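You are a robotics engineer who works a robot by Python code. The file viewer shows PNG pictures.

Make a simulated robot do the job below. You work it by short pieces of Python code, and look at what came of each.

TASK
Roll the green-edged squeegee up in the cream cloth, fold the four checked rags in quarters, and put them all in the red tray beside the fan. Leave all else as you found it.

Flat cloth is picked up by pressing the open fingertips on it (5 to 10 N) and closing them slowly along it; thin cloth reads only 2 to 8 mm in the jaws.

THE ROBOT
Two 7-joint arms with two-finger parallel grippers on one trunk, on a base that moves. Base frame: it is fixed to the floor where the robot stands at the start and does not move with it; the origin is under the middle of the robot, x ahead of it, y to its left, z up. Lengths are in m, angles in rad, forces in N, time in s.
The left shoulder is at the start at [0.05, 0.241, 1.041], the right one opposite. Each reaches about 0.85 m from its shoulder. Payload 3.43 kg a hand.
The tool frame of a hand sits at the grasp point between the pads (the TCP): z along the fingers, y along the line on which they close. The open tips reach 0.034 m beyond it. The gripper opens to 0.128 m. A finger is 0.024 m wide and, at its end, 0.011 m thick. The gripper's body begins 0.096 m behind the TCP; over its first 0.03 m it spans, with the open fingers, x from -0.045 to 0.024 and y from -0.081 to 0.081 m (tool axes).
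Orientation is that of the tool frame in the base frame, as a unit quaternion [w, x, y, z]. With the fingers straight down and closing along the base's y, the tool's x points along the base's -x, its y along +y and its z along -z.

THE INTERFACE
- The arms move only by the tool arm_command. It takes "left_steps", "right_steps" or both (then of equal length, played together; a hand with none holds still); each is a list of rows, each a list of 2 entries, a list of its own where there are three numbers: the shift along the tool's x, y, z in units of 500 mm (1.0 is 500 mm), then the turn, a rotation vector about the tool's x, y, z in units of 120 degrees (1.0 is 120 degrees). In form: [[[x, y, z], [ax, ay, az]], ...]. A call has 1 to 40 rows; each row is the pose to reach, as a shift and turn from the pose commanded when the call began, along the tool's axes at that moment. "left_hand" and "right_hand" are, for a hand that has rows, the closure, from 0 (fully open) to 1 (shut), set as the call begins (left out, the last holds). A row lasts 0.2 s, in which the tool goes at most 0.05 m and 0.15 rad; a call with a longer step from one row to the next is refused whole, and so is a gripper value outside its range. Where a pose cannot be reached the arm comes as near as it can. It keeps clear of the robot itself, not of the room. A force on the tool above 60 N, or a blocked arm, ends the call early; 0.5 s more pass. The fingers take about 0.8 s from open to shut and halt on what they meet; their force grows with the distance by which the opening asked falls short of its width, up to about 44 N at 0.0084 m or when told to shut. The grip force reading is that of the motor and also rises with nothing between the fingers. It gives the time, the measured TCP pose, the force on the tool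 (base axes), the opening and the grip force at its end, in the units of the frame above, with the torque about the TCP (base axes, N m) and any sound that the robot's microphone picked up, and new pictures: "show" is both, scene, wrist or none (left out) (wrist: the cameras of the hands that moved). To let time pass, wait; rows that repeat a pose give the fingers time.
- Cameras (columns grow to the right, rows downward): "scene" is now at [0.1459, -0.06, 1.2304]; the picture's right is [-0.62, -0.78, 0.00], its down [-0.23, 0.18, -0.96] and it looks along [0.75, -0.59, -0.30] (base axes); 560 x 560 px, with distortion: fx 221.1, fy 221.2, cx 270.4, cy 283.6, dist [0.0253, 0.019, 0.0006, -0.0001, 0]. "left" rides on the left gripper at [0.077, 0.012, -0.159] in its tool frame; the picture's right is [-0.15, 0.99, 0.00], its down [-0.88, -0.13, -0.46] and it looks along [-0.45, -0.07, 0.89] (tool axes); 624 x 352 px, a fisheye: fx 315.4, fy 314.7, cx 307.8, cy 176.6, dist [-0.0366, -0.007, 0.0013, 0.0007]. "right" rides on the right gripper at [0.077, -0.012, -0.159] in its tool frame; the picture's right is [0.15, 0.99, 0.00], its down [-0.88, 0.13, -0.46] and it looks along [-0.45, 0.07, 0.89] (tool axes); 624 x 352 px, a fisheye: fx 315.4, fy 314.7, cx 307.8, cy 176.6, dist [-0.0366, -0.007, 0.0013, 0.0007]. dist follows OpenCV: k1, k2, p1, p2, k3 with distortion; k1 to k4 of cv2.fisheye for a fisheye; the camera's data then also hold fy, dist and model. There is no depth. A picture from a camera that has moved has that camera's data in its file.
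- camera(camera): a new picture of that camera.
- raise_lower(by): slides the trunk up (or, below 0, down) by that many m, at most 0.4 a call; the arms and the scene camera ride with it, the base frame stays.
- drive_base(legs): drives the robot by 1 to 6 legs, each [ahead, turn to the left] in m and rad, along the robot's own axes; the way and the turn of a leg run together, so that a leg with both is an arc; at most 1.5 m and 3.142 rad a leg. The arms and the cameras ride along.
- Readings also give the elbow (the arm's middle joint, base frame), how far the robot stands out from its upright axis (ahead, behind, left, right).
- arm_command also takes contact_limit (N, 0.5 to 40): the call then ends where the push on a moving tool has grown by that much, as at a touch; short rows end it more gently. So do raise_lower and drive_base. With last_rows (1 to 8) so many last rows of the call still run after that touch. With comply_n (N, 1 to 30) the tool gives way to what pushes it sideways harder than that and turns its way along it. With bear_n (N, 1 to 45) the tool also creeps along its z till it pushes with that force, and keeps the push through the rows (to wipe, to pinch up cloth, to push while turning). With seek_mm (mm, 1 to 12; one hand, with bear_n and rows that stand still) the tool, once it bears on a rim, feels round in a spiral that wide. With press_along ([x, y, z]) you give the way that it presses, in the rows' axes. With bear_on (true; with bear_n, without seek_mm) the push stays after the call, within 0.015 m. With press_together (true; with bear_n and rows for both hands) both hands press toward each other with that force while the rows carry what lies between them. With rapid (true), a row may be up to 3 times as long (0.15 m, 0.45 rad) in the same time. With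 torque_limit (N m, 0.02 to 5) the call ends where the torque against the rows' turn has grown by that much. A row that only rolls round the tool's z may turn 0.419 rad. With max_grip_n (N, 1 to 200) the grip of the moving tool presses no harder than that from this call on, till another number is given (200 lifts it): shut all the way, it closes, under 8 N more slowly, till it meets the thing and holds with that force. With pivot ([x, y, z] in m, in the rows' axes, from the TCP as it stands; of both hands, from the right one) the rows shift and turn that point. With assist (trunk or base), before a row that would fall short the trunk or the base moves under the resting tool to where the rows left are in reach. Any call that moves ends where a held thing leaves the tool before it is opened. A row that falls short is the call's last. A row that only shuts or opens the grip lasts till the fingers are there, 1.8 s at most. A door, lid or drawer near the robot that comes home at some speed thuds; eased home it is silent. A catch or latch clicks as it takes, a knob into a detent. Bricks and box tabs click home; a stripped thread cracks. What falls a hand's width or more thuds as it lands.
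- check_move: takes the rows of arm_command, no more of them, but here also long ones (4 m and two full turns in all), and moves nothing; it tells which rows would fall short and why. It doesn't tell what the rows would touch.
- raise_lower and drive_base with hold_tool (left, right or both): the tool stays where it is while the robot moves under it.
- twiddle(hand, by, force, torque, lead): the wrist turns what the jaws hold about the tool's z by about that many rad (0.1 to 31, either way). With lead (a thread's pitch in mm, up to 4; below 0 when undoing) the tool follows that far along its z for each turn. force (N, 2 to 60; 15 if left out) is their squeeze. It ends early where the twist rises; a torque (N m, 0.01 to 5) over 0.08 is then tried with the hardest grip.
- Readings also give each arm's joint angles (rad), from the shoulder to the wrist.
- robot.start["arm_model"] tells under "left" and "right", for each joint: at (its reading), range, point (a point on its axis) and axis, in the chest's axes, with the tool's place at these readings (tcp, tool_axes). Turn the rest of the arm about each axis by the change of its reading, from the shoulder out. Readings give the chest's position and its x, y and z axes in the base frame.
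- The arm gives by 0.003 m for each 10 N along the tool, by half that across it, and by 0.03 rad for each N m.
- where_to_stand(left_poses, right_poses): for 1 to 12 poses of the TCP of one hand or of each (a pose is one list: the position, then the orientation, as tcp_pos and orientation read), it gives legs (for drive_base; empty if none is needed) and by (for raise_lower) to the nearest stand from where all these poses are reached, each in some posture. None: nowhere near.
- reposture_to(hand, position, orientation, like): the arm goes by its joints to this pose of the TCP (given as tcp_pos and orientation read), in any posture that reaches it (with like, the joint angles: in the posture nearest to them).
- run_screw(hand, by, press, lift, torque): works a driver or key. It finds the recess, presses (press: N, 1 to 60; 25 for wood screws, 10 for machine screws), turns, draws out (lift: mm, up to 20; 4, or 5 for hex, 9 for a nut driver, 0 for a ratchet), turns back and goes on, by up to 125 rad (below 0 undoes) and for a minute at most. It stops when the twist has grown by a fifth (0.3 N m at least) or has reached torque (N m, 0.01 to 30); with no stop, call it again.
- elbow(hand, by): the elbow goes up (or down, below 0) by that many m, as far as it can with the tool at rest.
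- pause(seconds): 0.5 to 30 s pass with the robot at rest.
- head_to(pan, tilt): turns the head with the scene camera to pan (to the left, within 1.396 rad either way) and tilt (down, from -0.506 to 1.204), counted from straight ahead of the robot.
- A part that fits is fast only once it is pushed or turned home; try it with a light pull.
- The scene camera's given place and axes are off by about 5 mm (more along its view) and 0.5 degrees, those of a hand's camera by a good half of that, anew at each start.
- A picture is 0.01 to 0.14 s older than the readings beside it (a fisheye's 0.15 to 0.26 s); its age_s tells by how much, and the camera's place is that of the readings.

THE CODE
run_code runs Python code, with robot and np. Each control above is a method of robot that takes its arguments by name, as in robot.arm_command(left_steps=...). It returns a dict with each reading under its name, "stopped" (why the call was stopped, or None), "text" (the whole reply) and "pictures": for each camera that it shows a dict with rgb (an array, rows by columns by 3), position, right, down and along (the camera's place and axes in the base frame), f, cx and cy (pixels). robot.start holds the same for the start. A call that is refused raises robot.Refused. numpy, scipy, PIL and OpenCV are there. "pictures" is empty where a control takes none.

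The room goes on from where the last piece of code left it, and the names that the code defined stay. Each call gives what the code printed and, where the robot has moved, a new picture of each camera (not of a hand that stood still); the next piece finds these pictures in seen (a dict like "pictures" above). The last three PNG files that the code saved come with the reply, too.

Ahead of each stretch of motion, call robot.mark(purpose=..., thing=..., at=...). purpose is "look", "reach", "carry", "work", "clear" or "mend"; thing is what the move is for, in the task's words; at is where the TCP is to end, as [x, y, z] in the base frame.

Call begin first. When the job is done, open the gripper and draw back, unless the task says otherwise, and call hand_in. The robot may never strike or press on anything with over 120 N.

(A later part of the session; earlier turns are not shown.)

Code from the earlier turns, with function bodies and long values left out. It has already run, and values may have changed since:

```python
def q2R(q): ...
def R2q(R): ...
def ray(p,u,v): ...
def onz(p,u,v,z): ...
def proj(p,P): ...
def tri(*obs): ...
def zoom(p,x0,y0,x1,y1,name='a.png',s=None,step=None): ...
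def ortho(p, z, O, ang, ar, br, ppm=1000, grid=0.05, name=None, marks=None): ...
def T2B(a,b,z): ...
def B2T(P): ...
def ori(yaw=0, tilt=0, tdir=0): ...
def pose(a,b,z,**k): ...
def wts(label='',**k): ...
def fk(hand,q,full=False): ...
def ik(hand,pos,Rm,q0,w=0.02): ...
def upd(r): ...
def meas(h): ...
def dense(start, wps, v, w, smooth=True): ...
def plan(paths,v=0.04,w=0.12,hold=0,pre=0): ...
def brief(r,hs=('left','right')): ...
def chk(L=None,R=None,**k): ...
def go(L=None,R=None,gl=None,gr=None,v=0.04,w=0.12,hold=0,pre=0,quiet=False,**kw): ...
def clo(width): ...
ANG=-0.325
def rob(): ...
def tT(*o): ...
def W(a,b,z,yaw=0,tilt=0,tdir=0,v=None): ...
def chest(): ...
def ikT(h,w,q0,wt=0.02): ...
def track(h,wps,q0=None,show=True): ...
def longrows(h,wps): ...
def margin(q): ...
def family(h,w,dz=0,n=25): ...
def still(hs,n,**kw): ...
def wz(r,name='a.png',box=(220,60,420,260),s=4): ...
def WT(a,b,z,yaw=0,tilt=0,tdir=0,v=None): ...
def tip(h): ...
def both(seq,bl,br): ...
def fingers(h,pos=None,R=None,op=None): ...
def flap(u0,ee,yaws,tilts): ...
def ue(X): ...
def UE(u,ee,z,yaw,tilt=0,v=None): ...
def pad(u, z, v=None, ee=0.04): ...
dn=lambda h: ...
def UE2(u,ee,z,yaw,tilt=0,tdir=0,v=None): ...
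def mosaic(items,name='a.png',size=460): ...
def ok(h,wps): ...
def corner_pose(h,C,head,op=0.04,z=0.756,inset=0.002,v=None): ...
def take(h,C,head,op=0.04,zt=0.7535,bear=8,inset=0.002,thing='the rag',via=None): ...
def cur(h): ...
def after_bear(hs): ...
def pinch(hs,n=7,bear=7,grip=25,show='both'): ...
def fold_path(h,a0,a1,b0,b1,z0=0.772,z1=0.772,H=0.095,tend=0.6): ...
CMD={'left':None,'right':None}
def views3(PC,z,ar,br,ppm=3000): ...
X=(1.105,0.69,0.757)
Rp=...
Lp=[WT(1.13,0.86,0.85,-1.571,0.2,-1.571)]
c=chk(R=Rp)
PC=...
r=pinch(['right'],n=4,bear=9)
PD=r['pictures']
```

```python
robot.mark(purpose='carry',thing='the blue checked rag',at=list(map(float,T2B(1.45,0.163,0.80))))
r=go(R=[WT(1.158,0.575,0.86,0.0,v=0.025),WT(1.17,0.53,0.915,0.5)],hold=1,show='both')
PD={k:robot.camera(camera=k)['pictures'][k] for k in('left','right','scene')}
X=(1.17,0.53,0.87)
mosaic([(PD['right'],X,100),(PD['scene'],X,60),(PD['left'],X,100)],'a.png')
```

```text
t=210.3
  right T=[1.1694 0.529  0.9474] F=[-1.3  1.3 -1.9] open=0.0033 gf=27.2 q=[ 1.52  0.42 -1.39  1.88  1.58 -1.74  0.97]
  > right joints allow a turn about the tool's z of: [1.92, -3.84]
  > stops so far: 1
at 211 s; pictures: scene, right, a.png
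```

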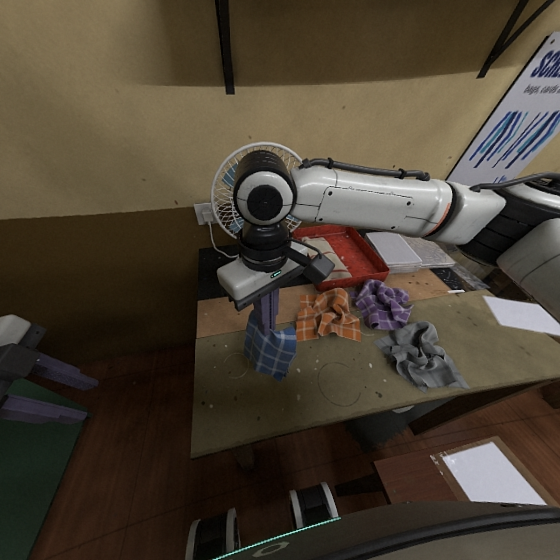

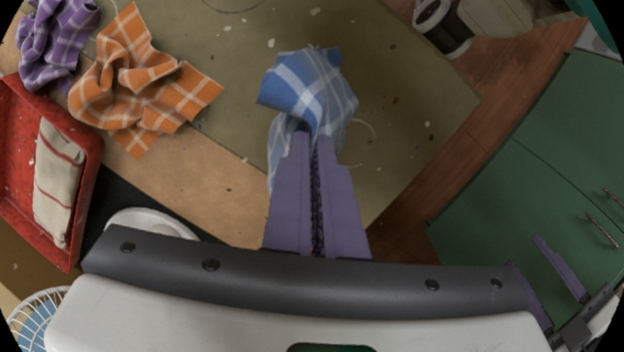

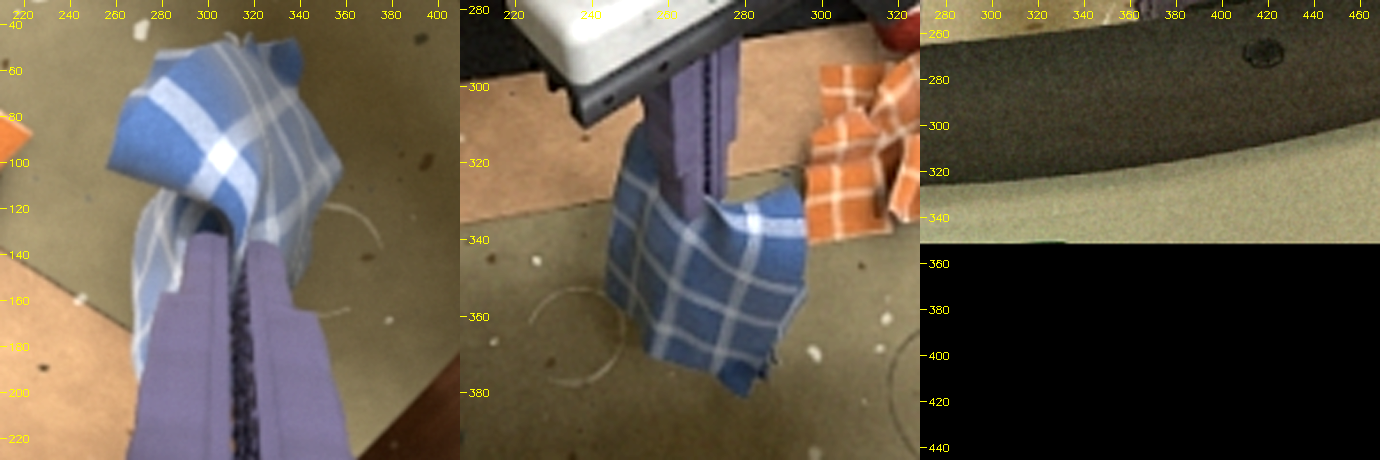

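```python
Y=1.571
Rp=[WT(1.27,0.32,0.945,1.2,0.3,0),WT(1.43,0.17,0.94,Y,0.65,0),WT(1.55,0.163,0.91,Y,0.8,0),WT(1.56,0.163,0.872,Y,0.82,0,0.02),WT(1.545,0.163,0.842,Y,0.8,0,0.015),WT(1.51,0.163,0.803,Y,0.7,0,0.015),WT(1.475,0.163,0.778,Y,0.6,0,0.015)]
c=chk(R=Rp)
if 'every row' in c['text']:
    r=go(R=Rp,hold=1,show='both'); print(tip('right'))
    PD=r['pictures']; X=(1.52,0.163,0.78)
    zoom(PD['right'],130,20,430,260,'a.png',s=4)
    zoom(PD['scene'],290,200,420,300,'b.png',s=8,step=10)
```

```text
26 rows: every row is in reach
t=216.6
  right T=[1.4524 0.1598 0.8048] F=[-0.9  0.   0.3] open=0.0033 gf=27.4 q=[ 1.18  0.86 -1.37  1.07  1.23 -0.78 -1.28]
  > right joints allow a turn about the tool's z of: [5.585, -1.745]
  > stops so far: 1
[1.4715 0.1596 0.7767]
at 217 s; pictures: scene, right, a.png, b.png
```

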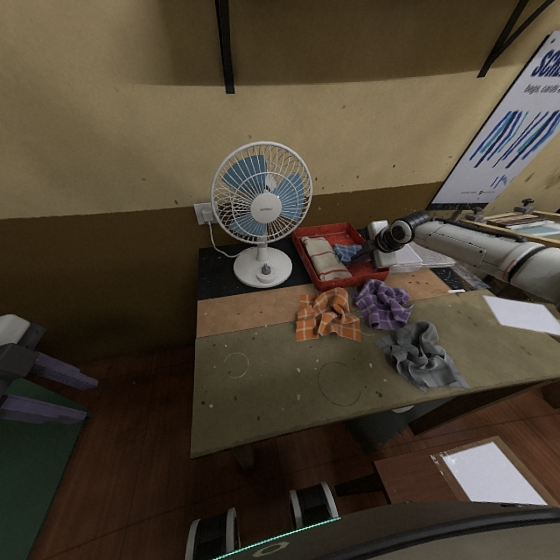

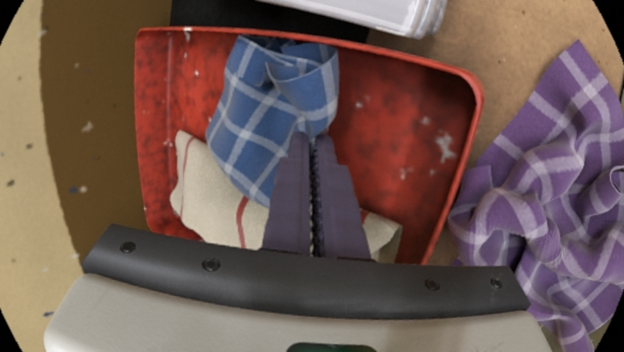

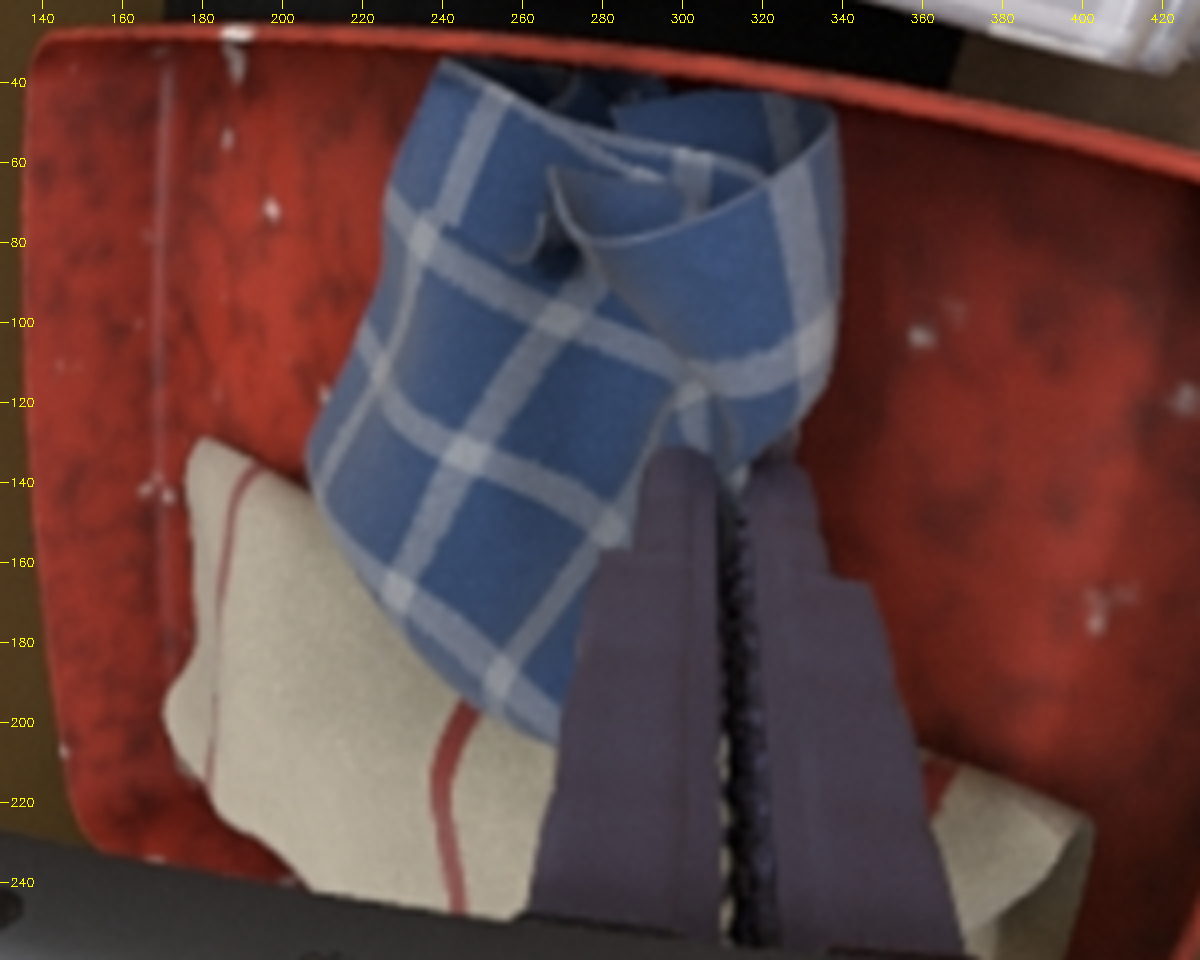

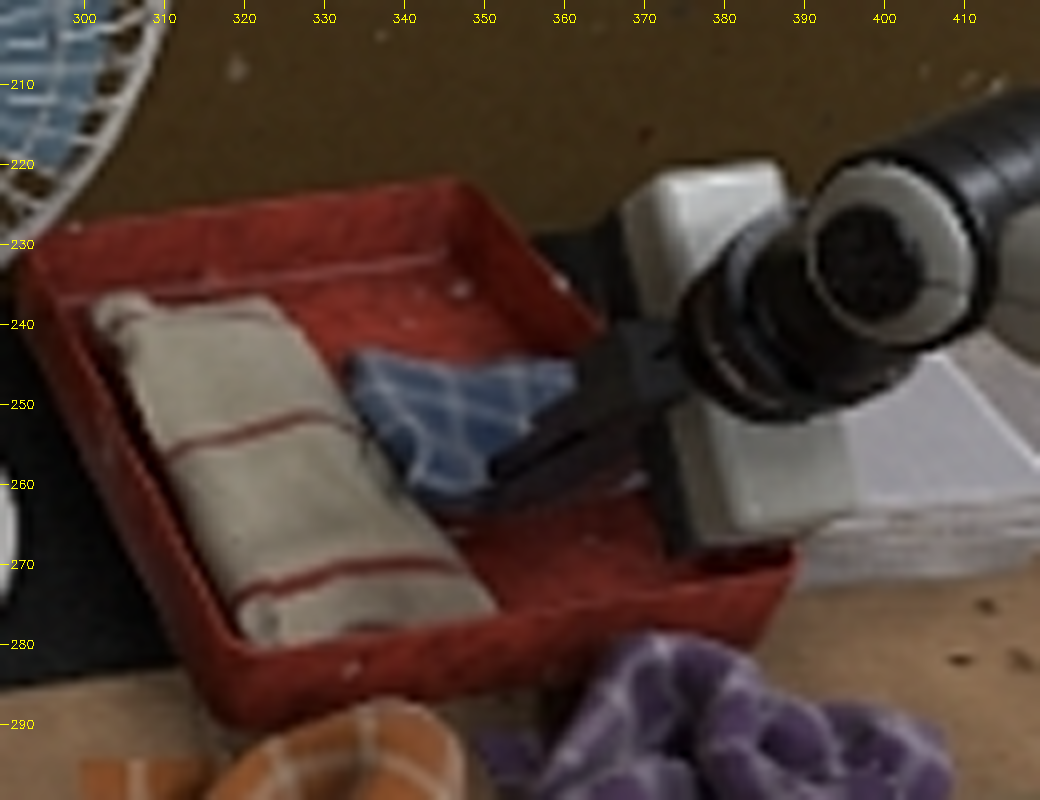

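```python
r=go(R=[WT(1.428,0.168,0.777,Y,0.55,0,0.012)],hold=1,show='both'); print(tip('right'))
PD=r['pictures']
zoom(PD['right'],130,20,430,260,'a.png',s=4)
zoom(PD['scene'],290,200,420,300,'b.png',s=8,step=10)
ortho(PD['right'],0.768,(0,0),ANG,(1.36,1.62),(0.07,0.33),3500,0.02,'c.png');
```

```text
t=218.2
  right T=[1.4068 0.1655 0.8053] F=[ 0.9 -1.1  1.7] open=0.0033 gf=26.9 q=[ 1.18  0.99 -1.42  1.3   1.18 -0.83 -1.14]
  > right joints allow a turn about the tool's z of: [5.76, -1.92]
  > stops so far: 1
[1.4246 0.1653 0.7763]
at 219 s; pictures: scene, right, a.png, b.png, c.png
```

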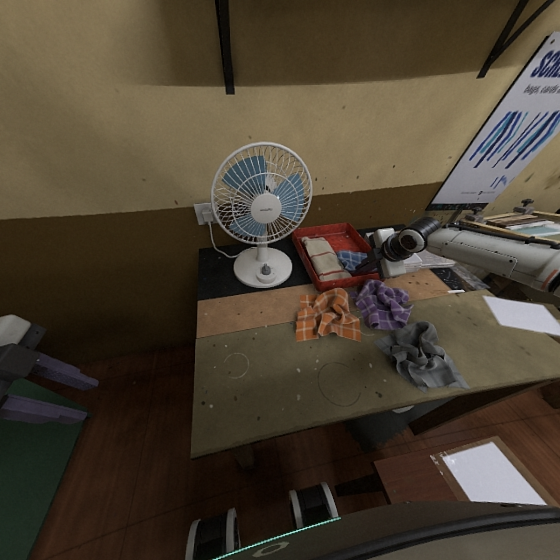

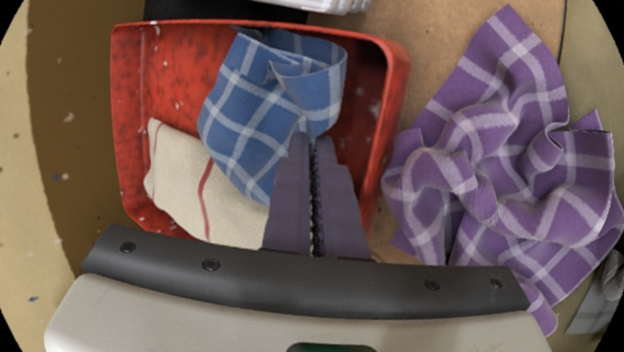

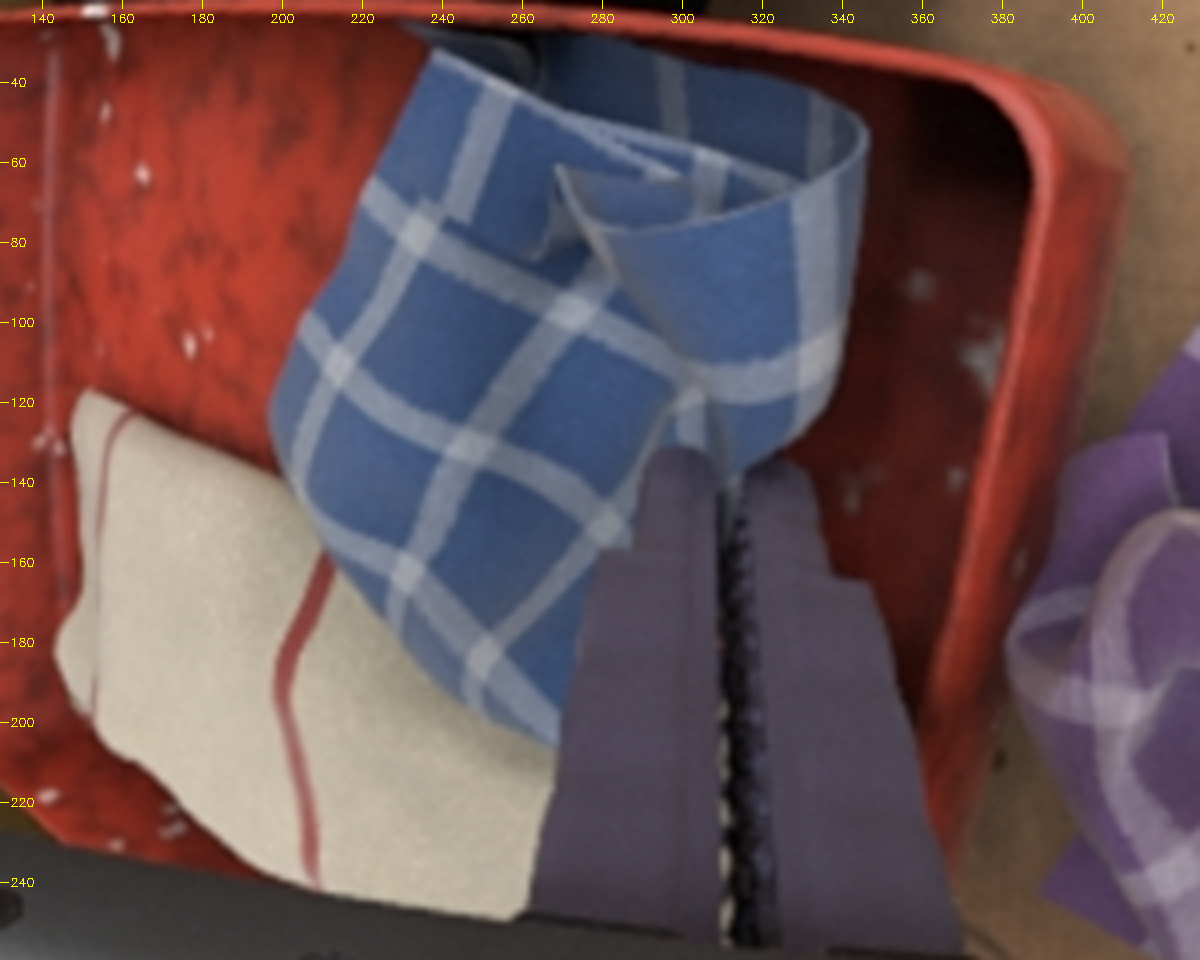

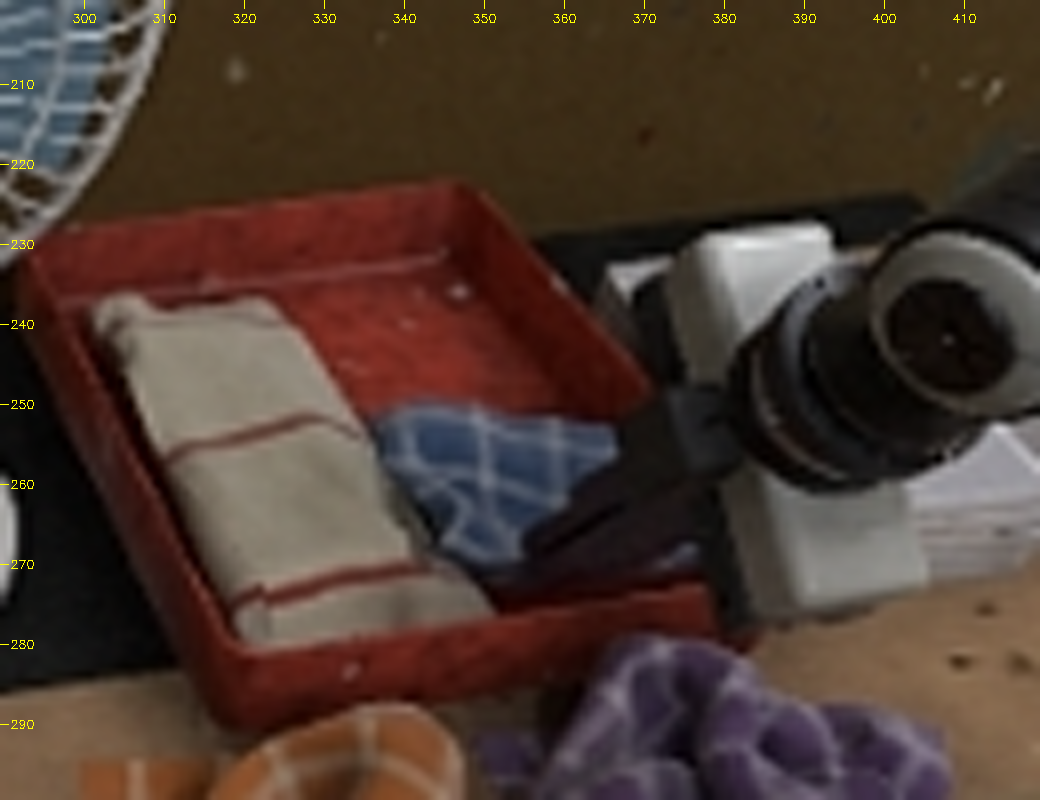

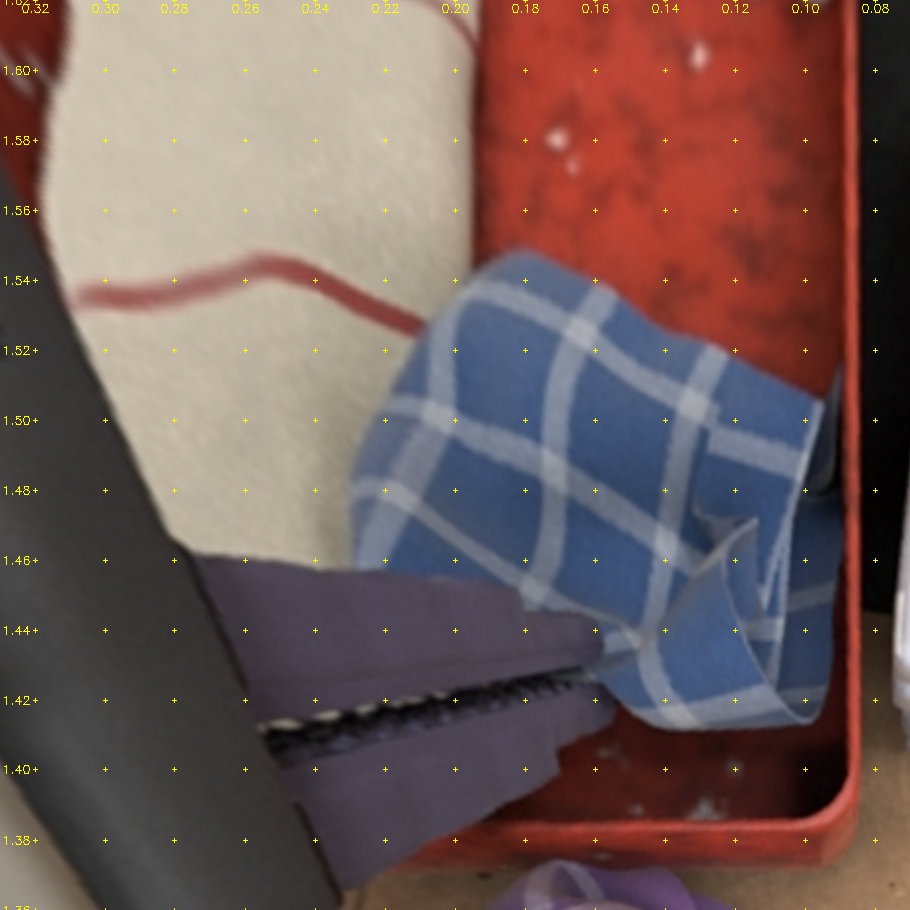

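```python
robot.mark(purpose='mend',thing='the blue checked rag',at=list(map(float,T2B(1.15,0.52,0.80))))
Rp=[WT(1.46,0.165,0.83,Y,0.6,0,0.025),WT(1.47,0.165,0.90,Y,0.6,0,0.03),WT(1.40,0.22,0.945,Y,0.55,0),WT(1.27,0.48,0.935,Y,0.4,0),WT(1.30,0.56,0.885,Y,0.45,0),WT(1.275,0.56,0.845,Y,0.5,0,0.02),WT(1.22,0.56,0.79,Y,0.55,0,0.02),WT(1.15,0.56,0.772,Y,0.5,0,0.02)]
c=chk(R=Rp)
if 'every row' in c['text']:
    r=go(R=Rp,hold=1,show='both'); print(tip('right'))
    PD=r['pictures']
    zoom(PD['right'],130,20,430,260,'a.png',s=4)
    ortho(PD['right'],0.76,(0,0),ANG,(1.08,1.32),(0.44,0.68),3500,0.02,'c.png');
```

```text
28 rows: every row is in reach
t=224.8
  right T=[1.1328 0.5589 0.8001] F=[-1.5 -0.8 -0.2] open=0.0033 gf=27.6 q=[ 1.19  0.3  -1.77  2.17  0.62 -1.71  0.34]
  > right joints allow a turn about the tool's z of: [3.665, -3.84]
  > stops so far: 1
[1.1492 0.5586 0.7703]
at 225 s; pictures: scene, right, a.png, c.png
```

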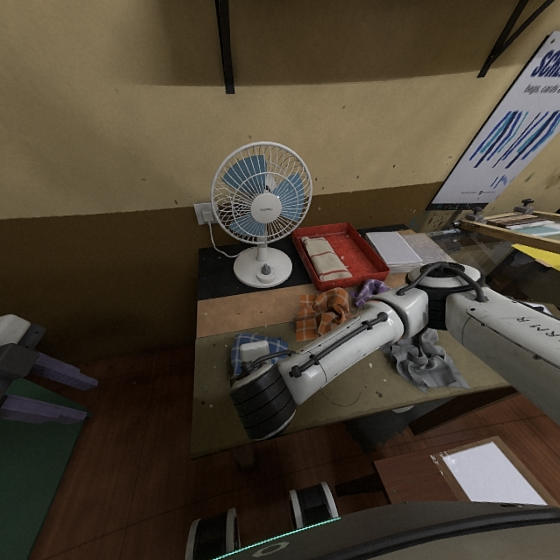

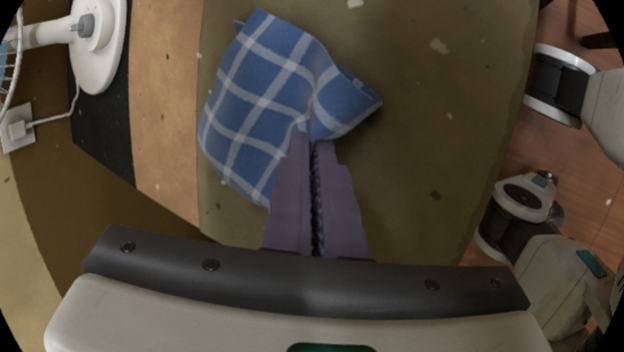

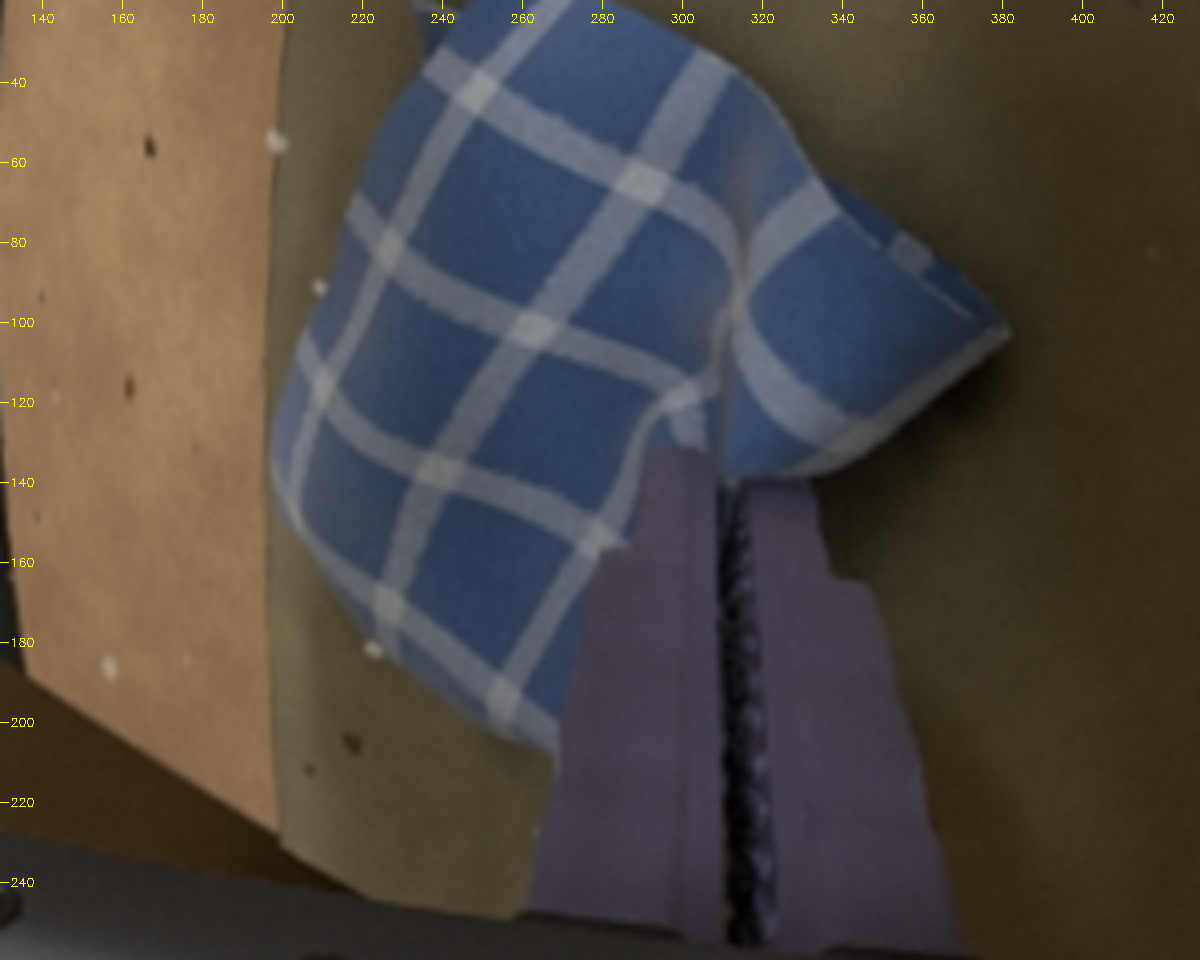

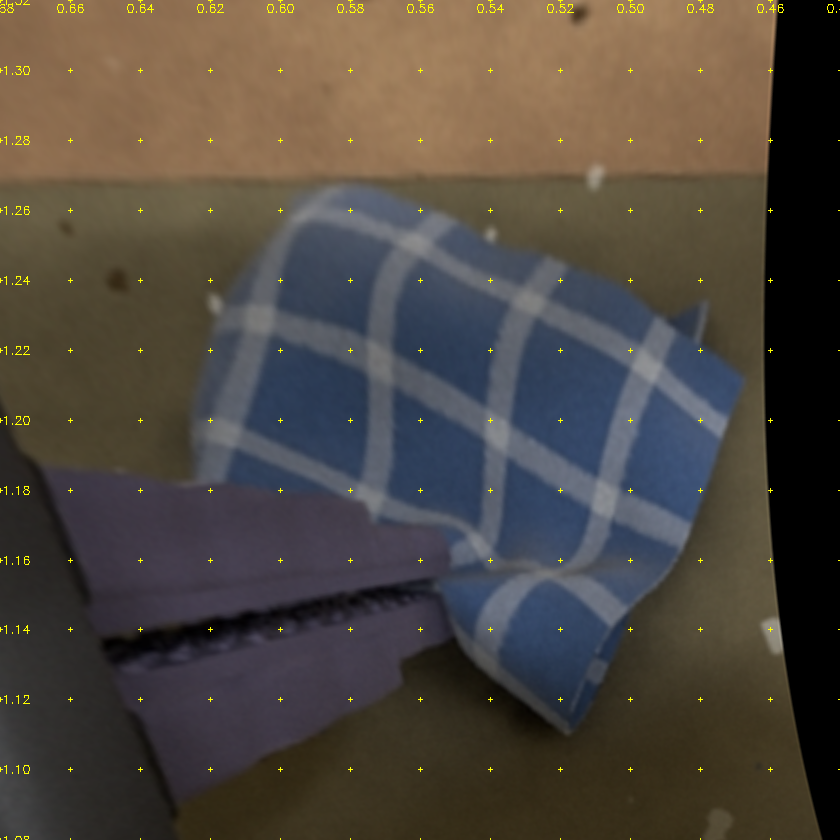

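```python
robot.mark(purpose='clear',thing='the blue checked rag',at=list(map(float,T2B(1.17,0.50,0.90))))
Rp=[WT(1.12,0.56,0.772,Y,0.4,0,0.01),WT(1.11,0.555,0.80,Y,0.25,0,0.02),WT(1.19,0.52,0.87,1.0,0,0)]
c=chk(R=Rp)
if 'every row' in c['text']:
    r=go(R=Rp,gr=clo(0.02),max_grip_n=200,pre=2,hold=1,show='both'); print(tip('right'))
    PD=r['pictures']
    zoom(PD['scene'],200,300,320,400,'a.png',s=9,step=10)
    ortho(PD['right'],0.76,(0,0),ANG,(1.08,1.32),(0.44,0.68),3500,0.02,'c.png');
```

```text
11 rows: every row is in reach
t=232.7
  right T=[1.1898 0.5193 0.9028] F=[-2.3  1.8 -2.8] open=0.0202 gf=0.2 q=[ 1.36  0.43 -1.35  1.83  1.42 -1.75  0.37]
  > right joints allow a turn about the tool's z of: [2.618, -3.316]
  > stops so far: 1
[1.1897 0.5191 0.8688]
at 233 s; pictures: scene, right, a.png, c.png
```

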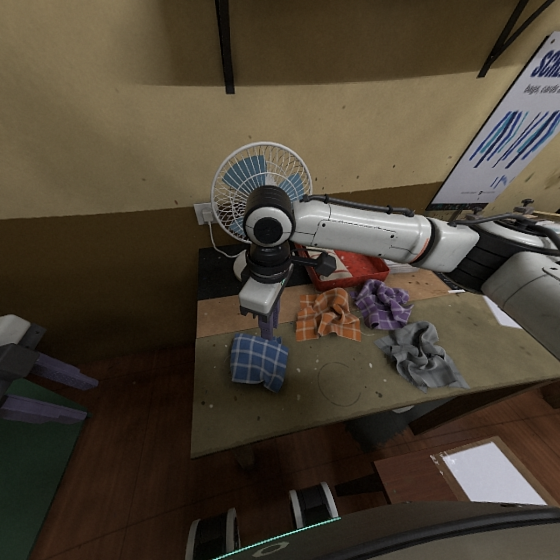

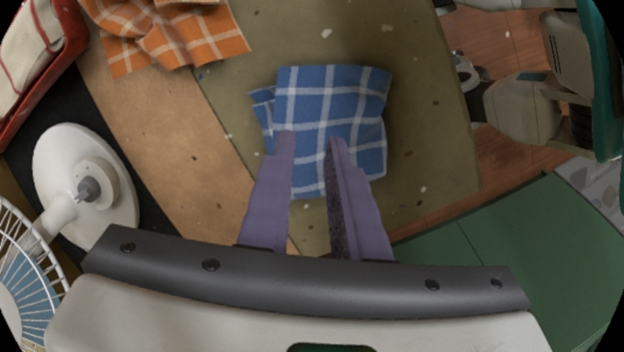

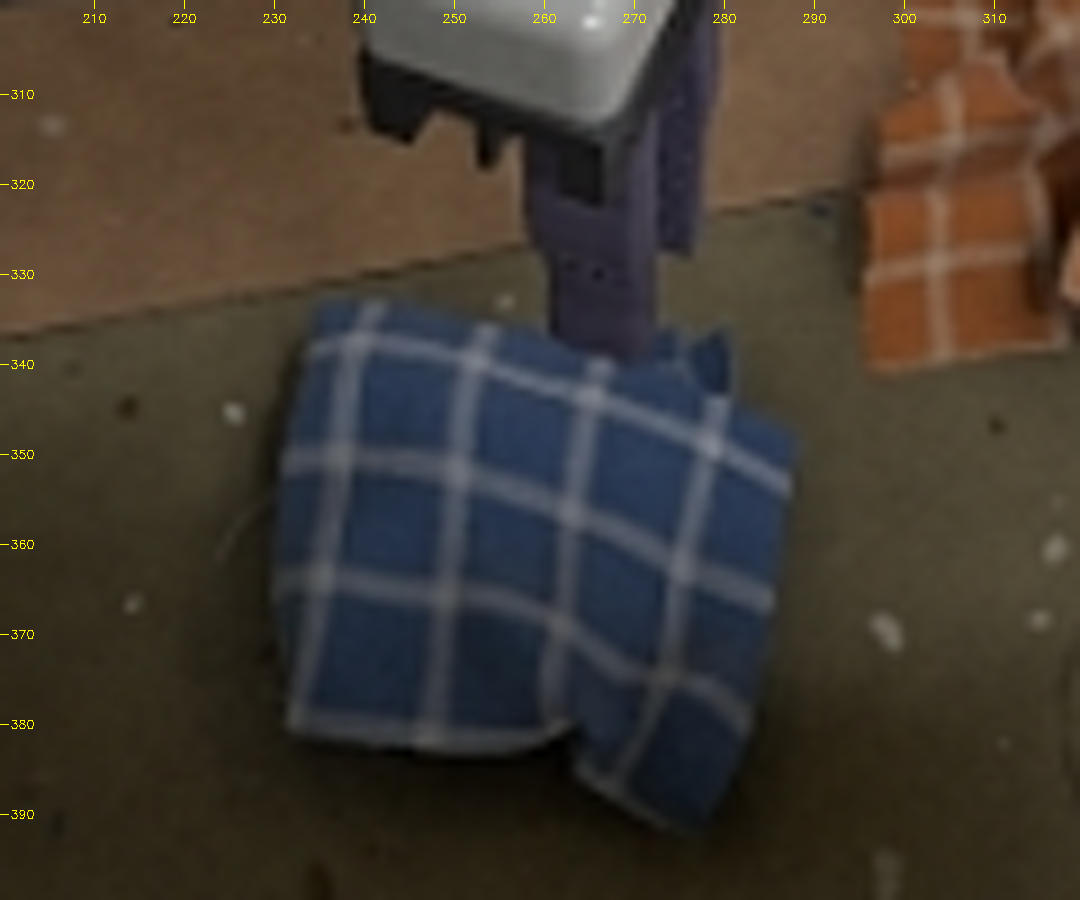

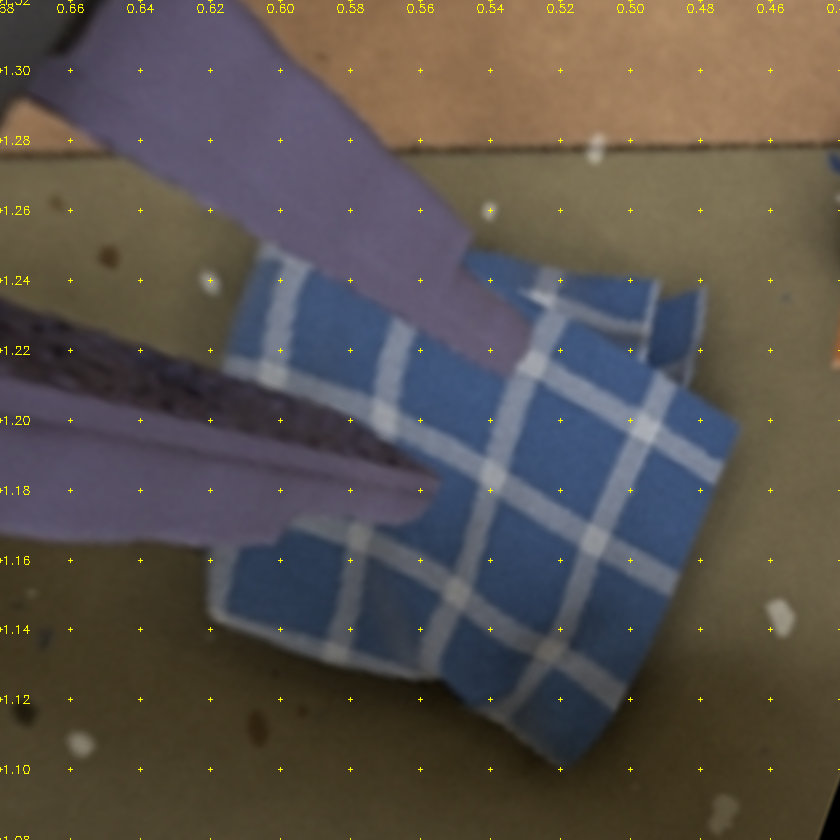

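```python
zoom(PD['right'],235,50,410,210,'a.png',s=6,step=10)
S=PD['scene']; Rr=PD['right']
for nme,o in [('top corner',((Rr,276.5,68),(S,288,348.5))),('low corner',((Rr,249.5,91),(S,280,336.5))),('spine open end',((Rr,392,73),(S,276,392))),('spine closed end',((Rr,386,175),(S,231.5,380))),('cross1',((Rr,289,92),(S,278.5,349))),('cross2',((Rr,328,91),(S,275.5,362.5))),('cross3',((Rr,362,90),(S,273.5,375))),('cross mid',((Rr,322,124),(S,263,357)))]:
    print(nme,tT(*o))
```

```text
top corner (array([1.2018, 0.4684, 0.7438]), [0.002, 0.002])
low corner (array([1.2386, 0.4796, 0.7455]), [0.0003, 0.0003])
spine open end (array([1.0984, 0.5213, 0.7499]), [0.0012, 0.0012])
spine closed end (array([1.1425, 0.6196, 0.761 ]), [0.0009, 0.0009])
cross1 (array([1.1996, 0.4951, 0.7554]), [0.0019, 0.0019])
cross2 (array([1.1647, 0.5102, 0.7568]), [0.0012, 0.0012])
cross3 (array([1.1338, 0.5217, 0.7612]), [0.0009, 0.0009])
cross mid (array([1.1835, 0.5383, 0.7601]), [0.0013, 0.0013])
at 233 s; pictures: a.png
```

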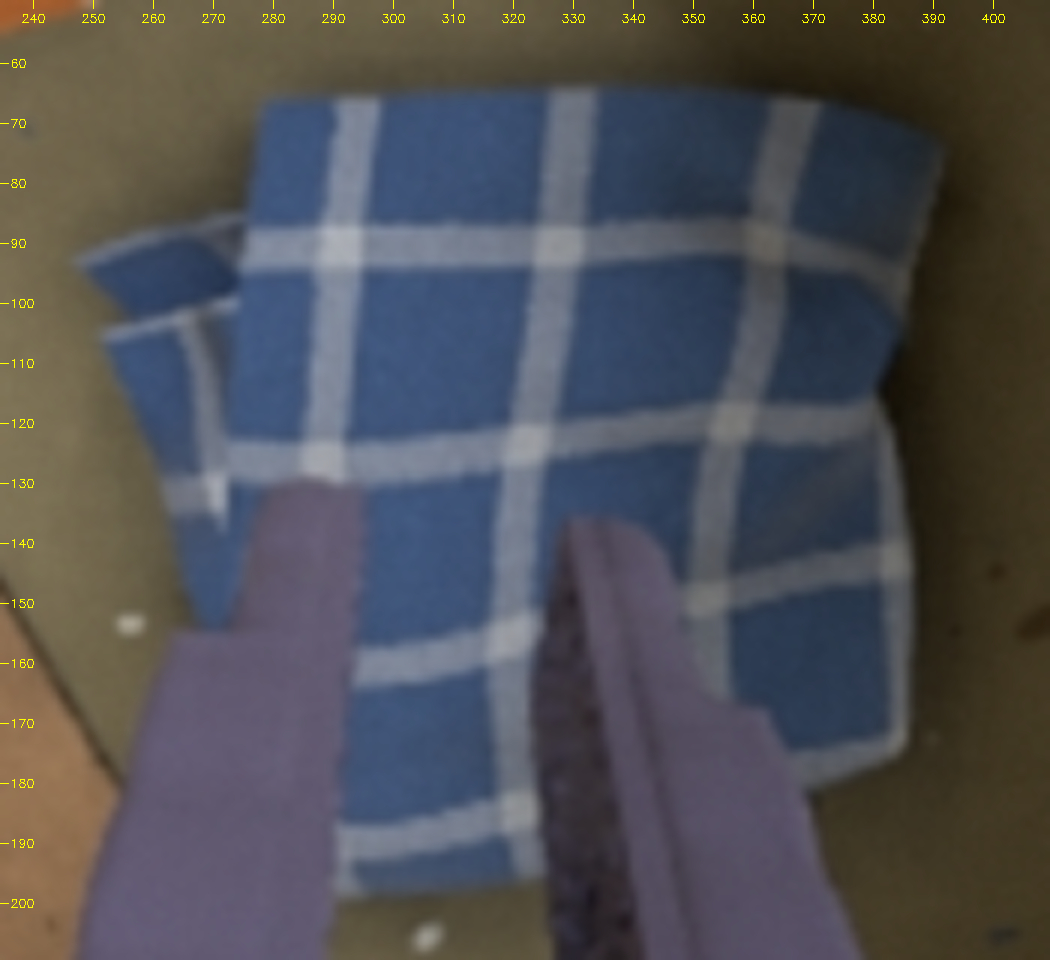

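```python
r=robot.camera(camera='scene'); PS=r['pictures']
print(PS.keys())
ortho(PS['scene'],0.755,(0,0),ANG,(0.98,1.72),(-0.05,0.76),1200,0.05,'o1.png')
```

```text
<lambda> (h)
dict_keys(['scene'])
at 233 s; pictures: o1.png
```

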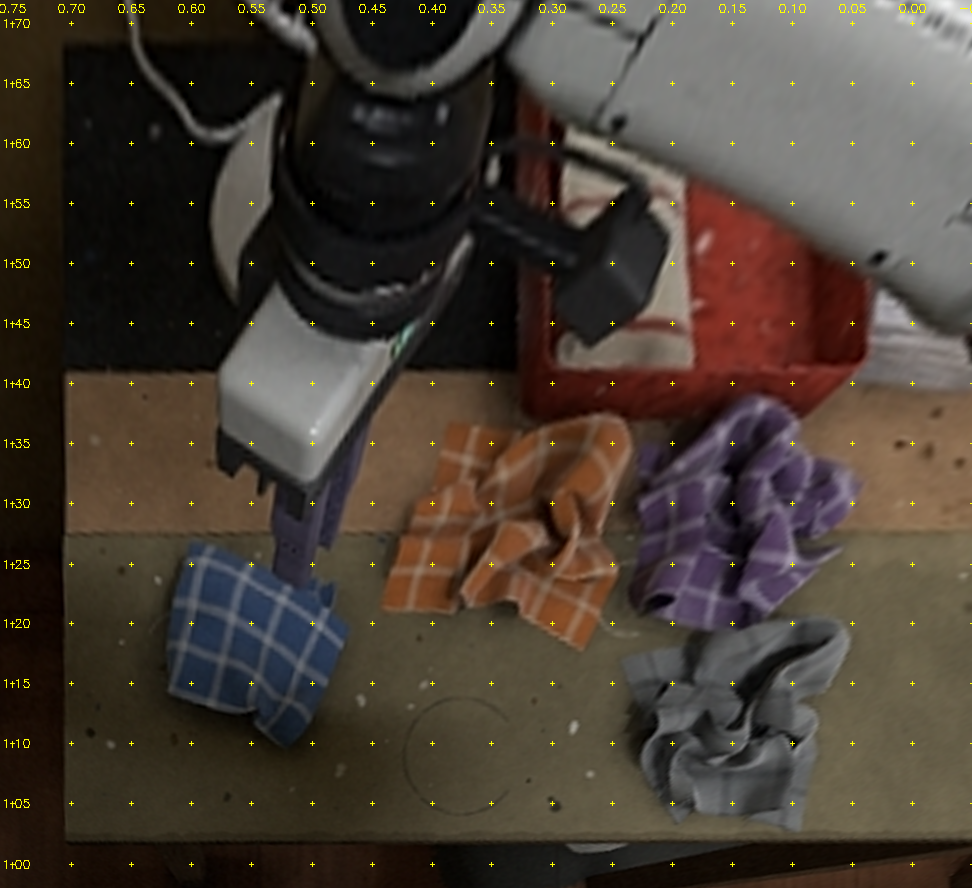

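```python
r=robot.camera(camera='right'); PR=r['pictures']
from PIL import Image
Image.fromarray(PR['right']['rgb']).resize((1248,704),Image.BICUBIC).save('a.png')
ortho(PR['right'],0.757,(0,0),ANG,(1.06,1.30),(0.42,0.66),3500,0.02,'o1.png')
Image.fromarray(PS['scene']['rgb']).resize((1120,1120),Image.BICUBIC).save('s.png')
print(tip('right'),tip('left'))
import inspect
```

```text
[1.1897 0.5191 0.8688] [1.1294 0.8605 0.8495]
at 233 s; pictures: a.png, o1.png, s.png
```

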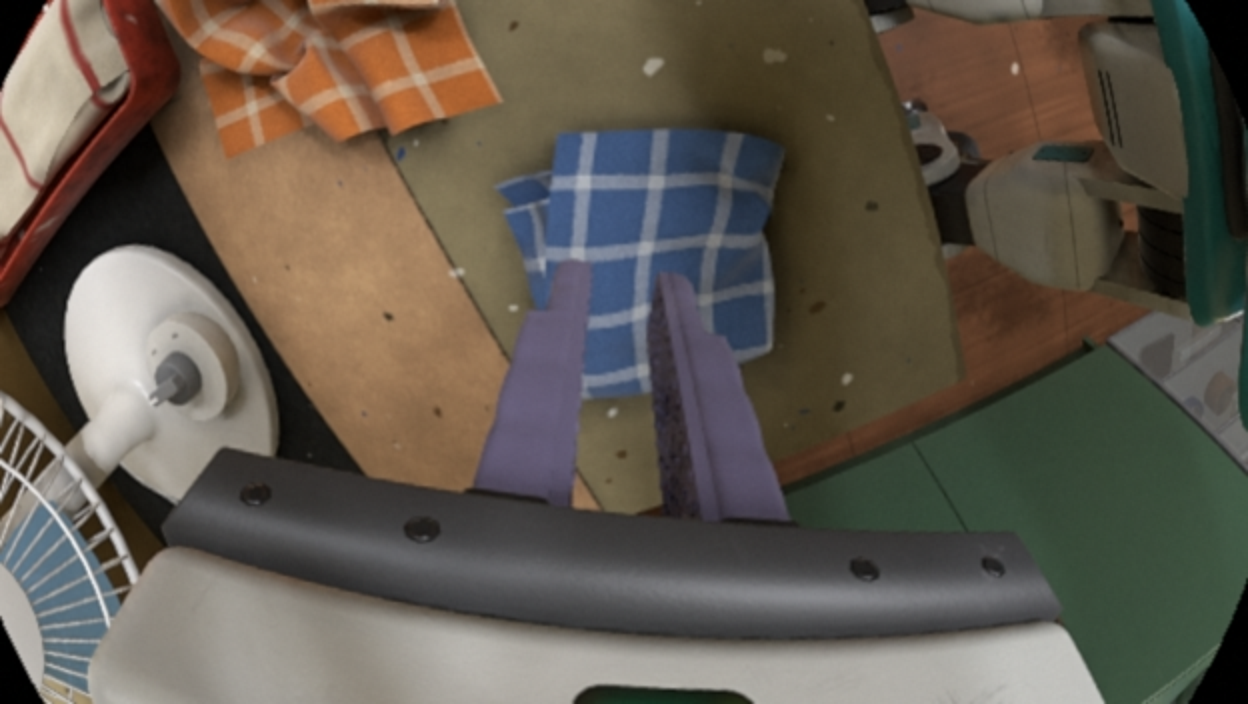

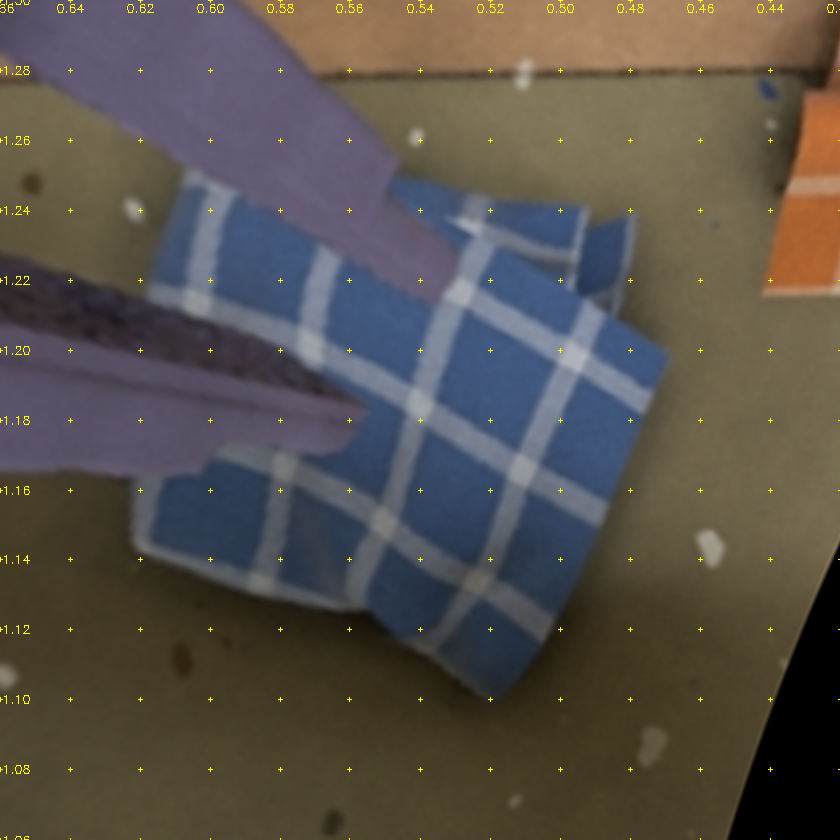

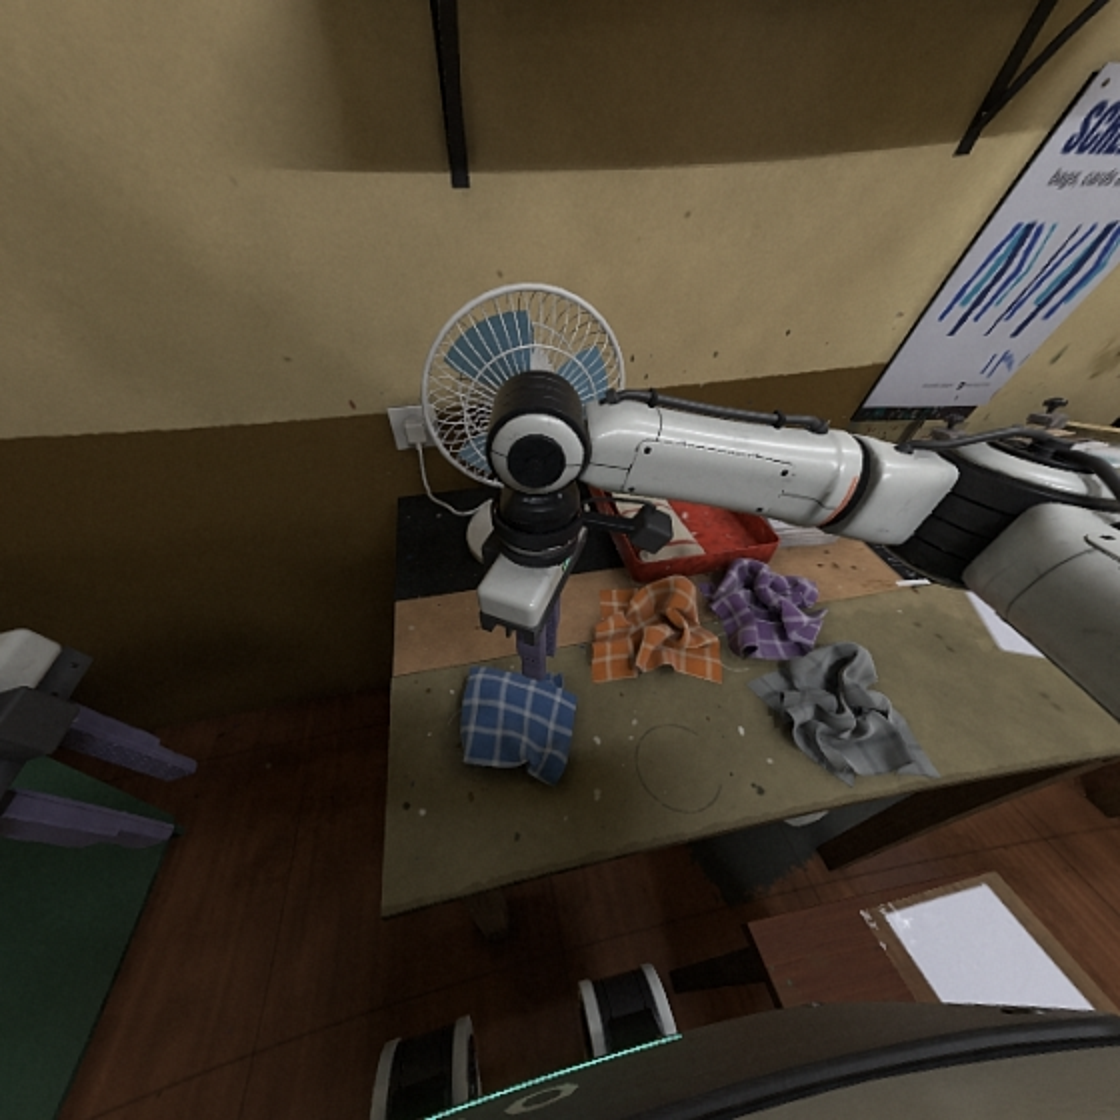

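```python
zoom(PR['right'],235,50,405,210,'a.png',s=6,step=20)
zoom(PS['scene'],220,320,300,400,'b.png',s=11,step=10)
r=robot.camera(camera='left'); PL=r['pictures']
Image.fromarray(PL['left']['rgb']).resize((1248,704),Image.BICUBIC).save('c.png')
print(CMD.keys() if hasattr(CMD,'keys') else CMD)
```

```text
dict_keys(['left', 'right'])
at 233 s; pictures: a.png, b.png, c.png
```

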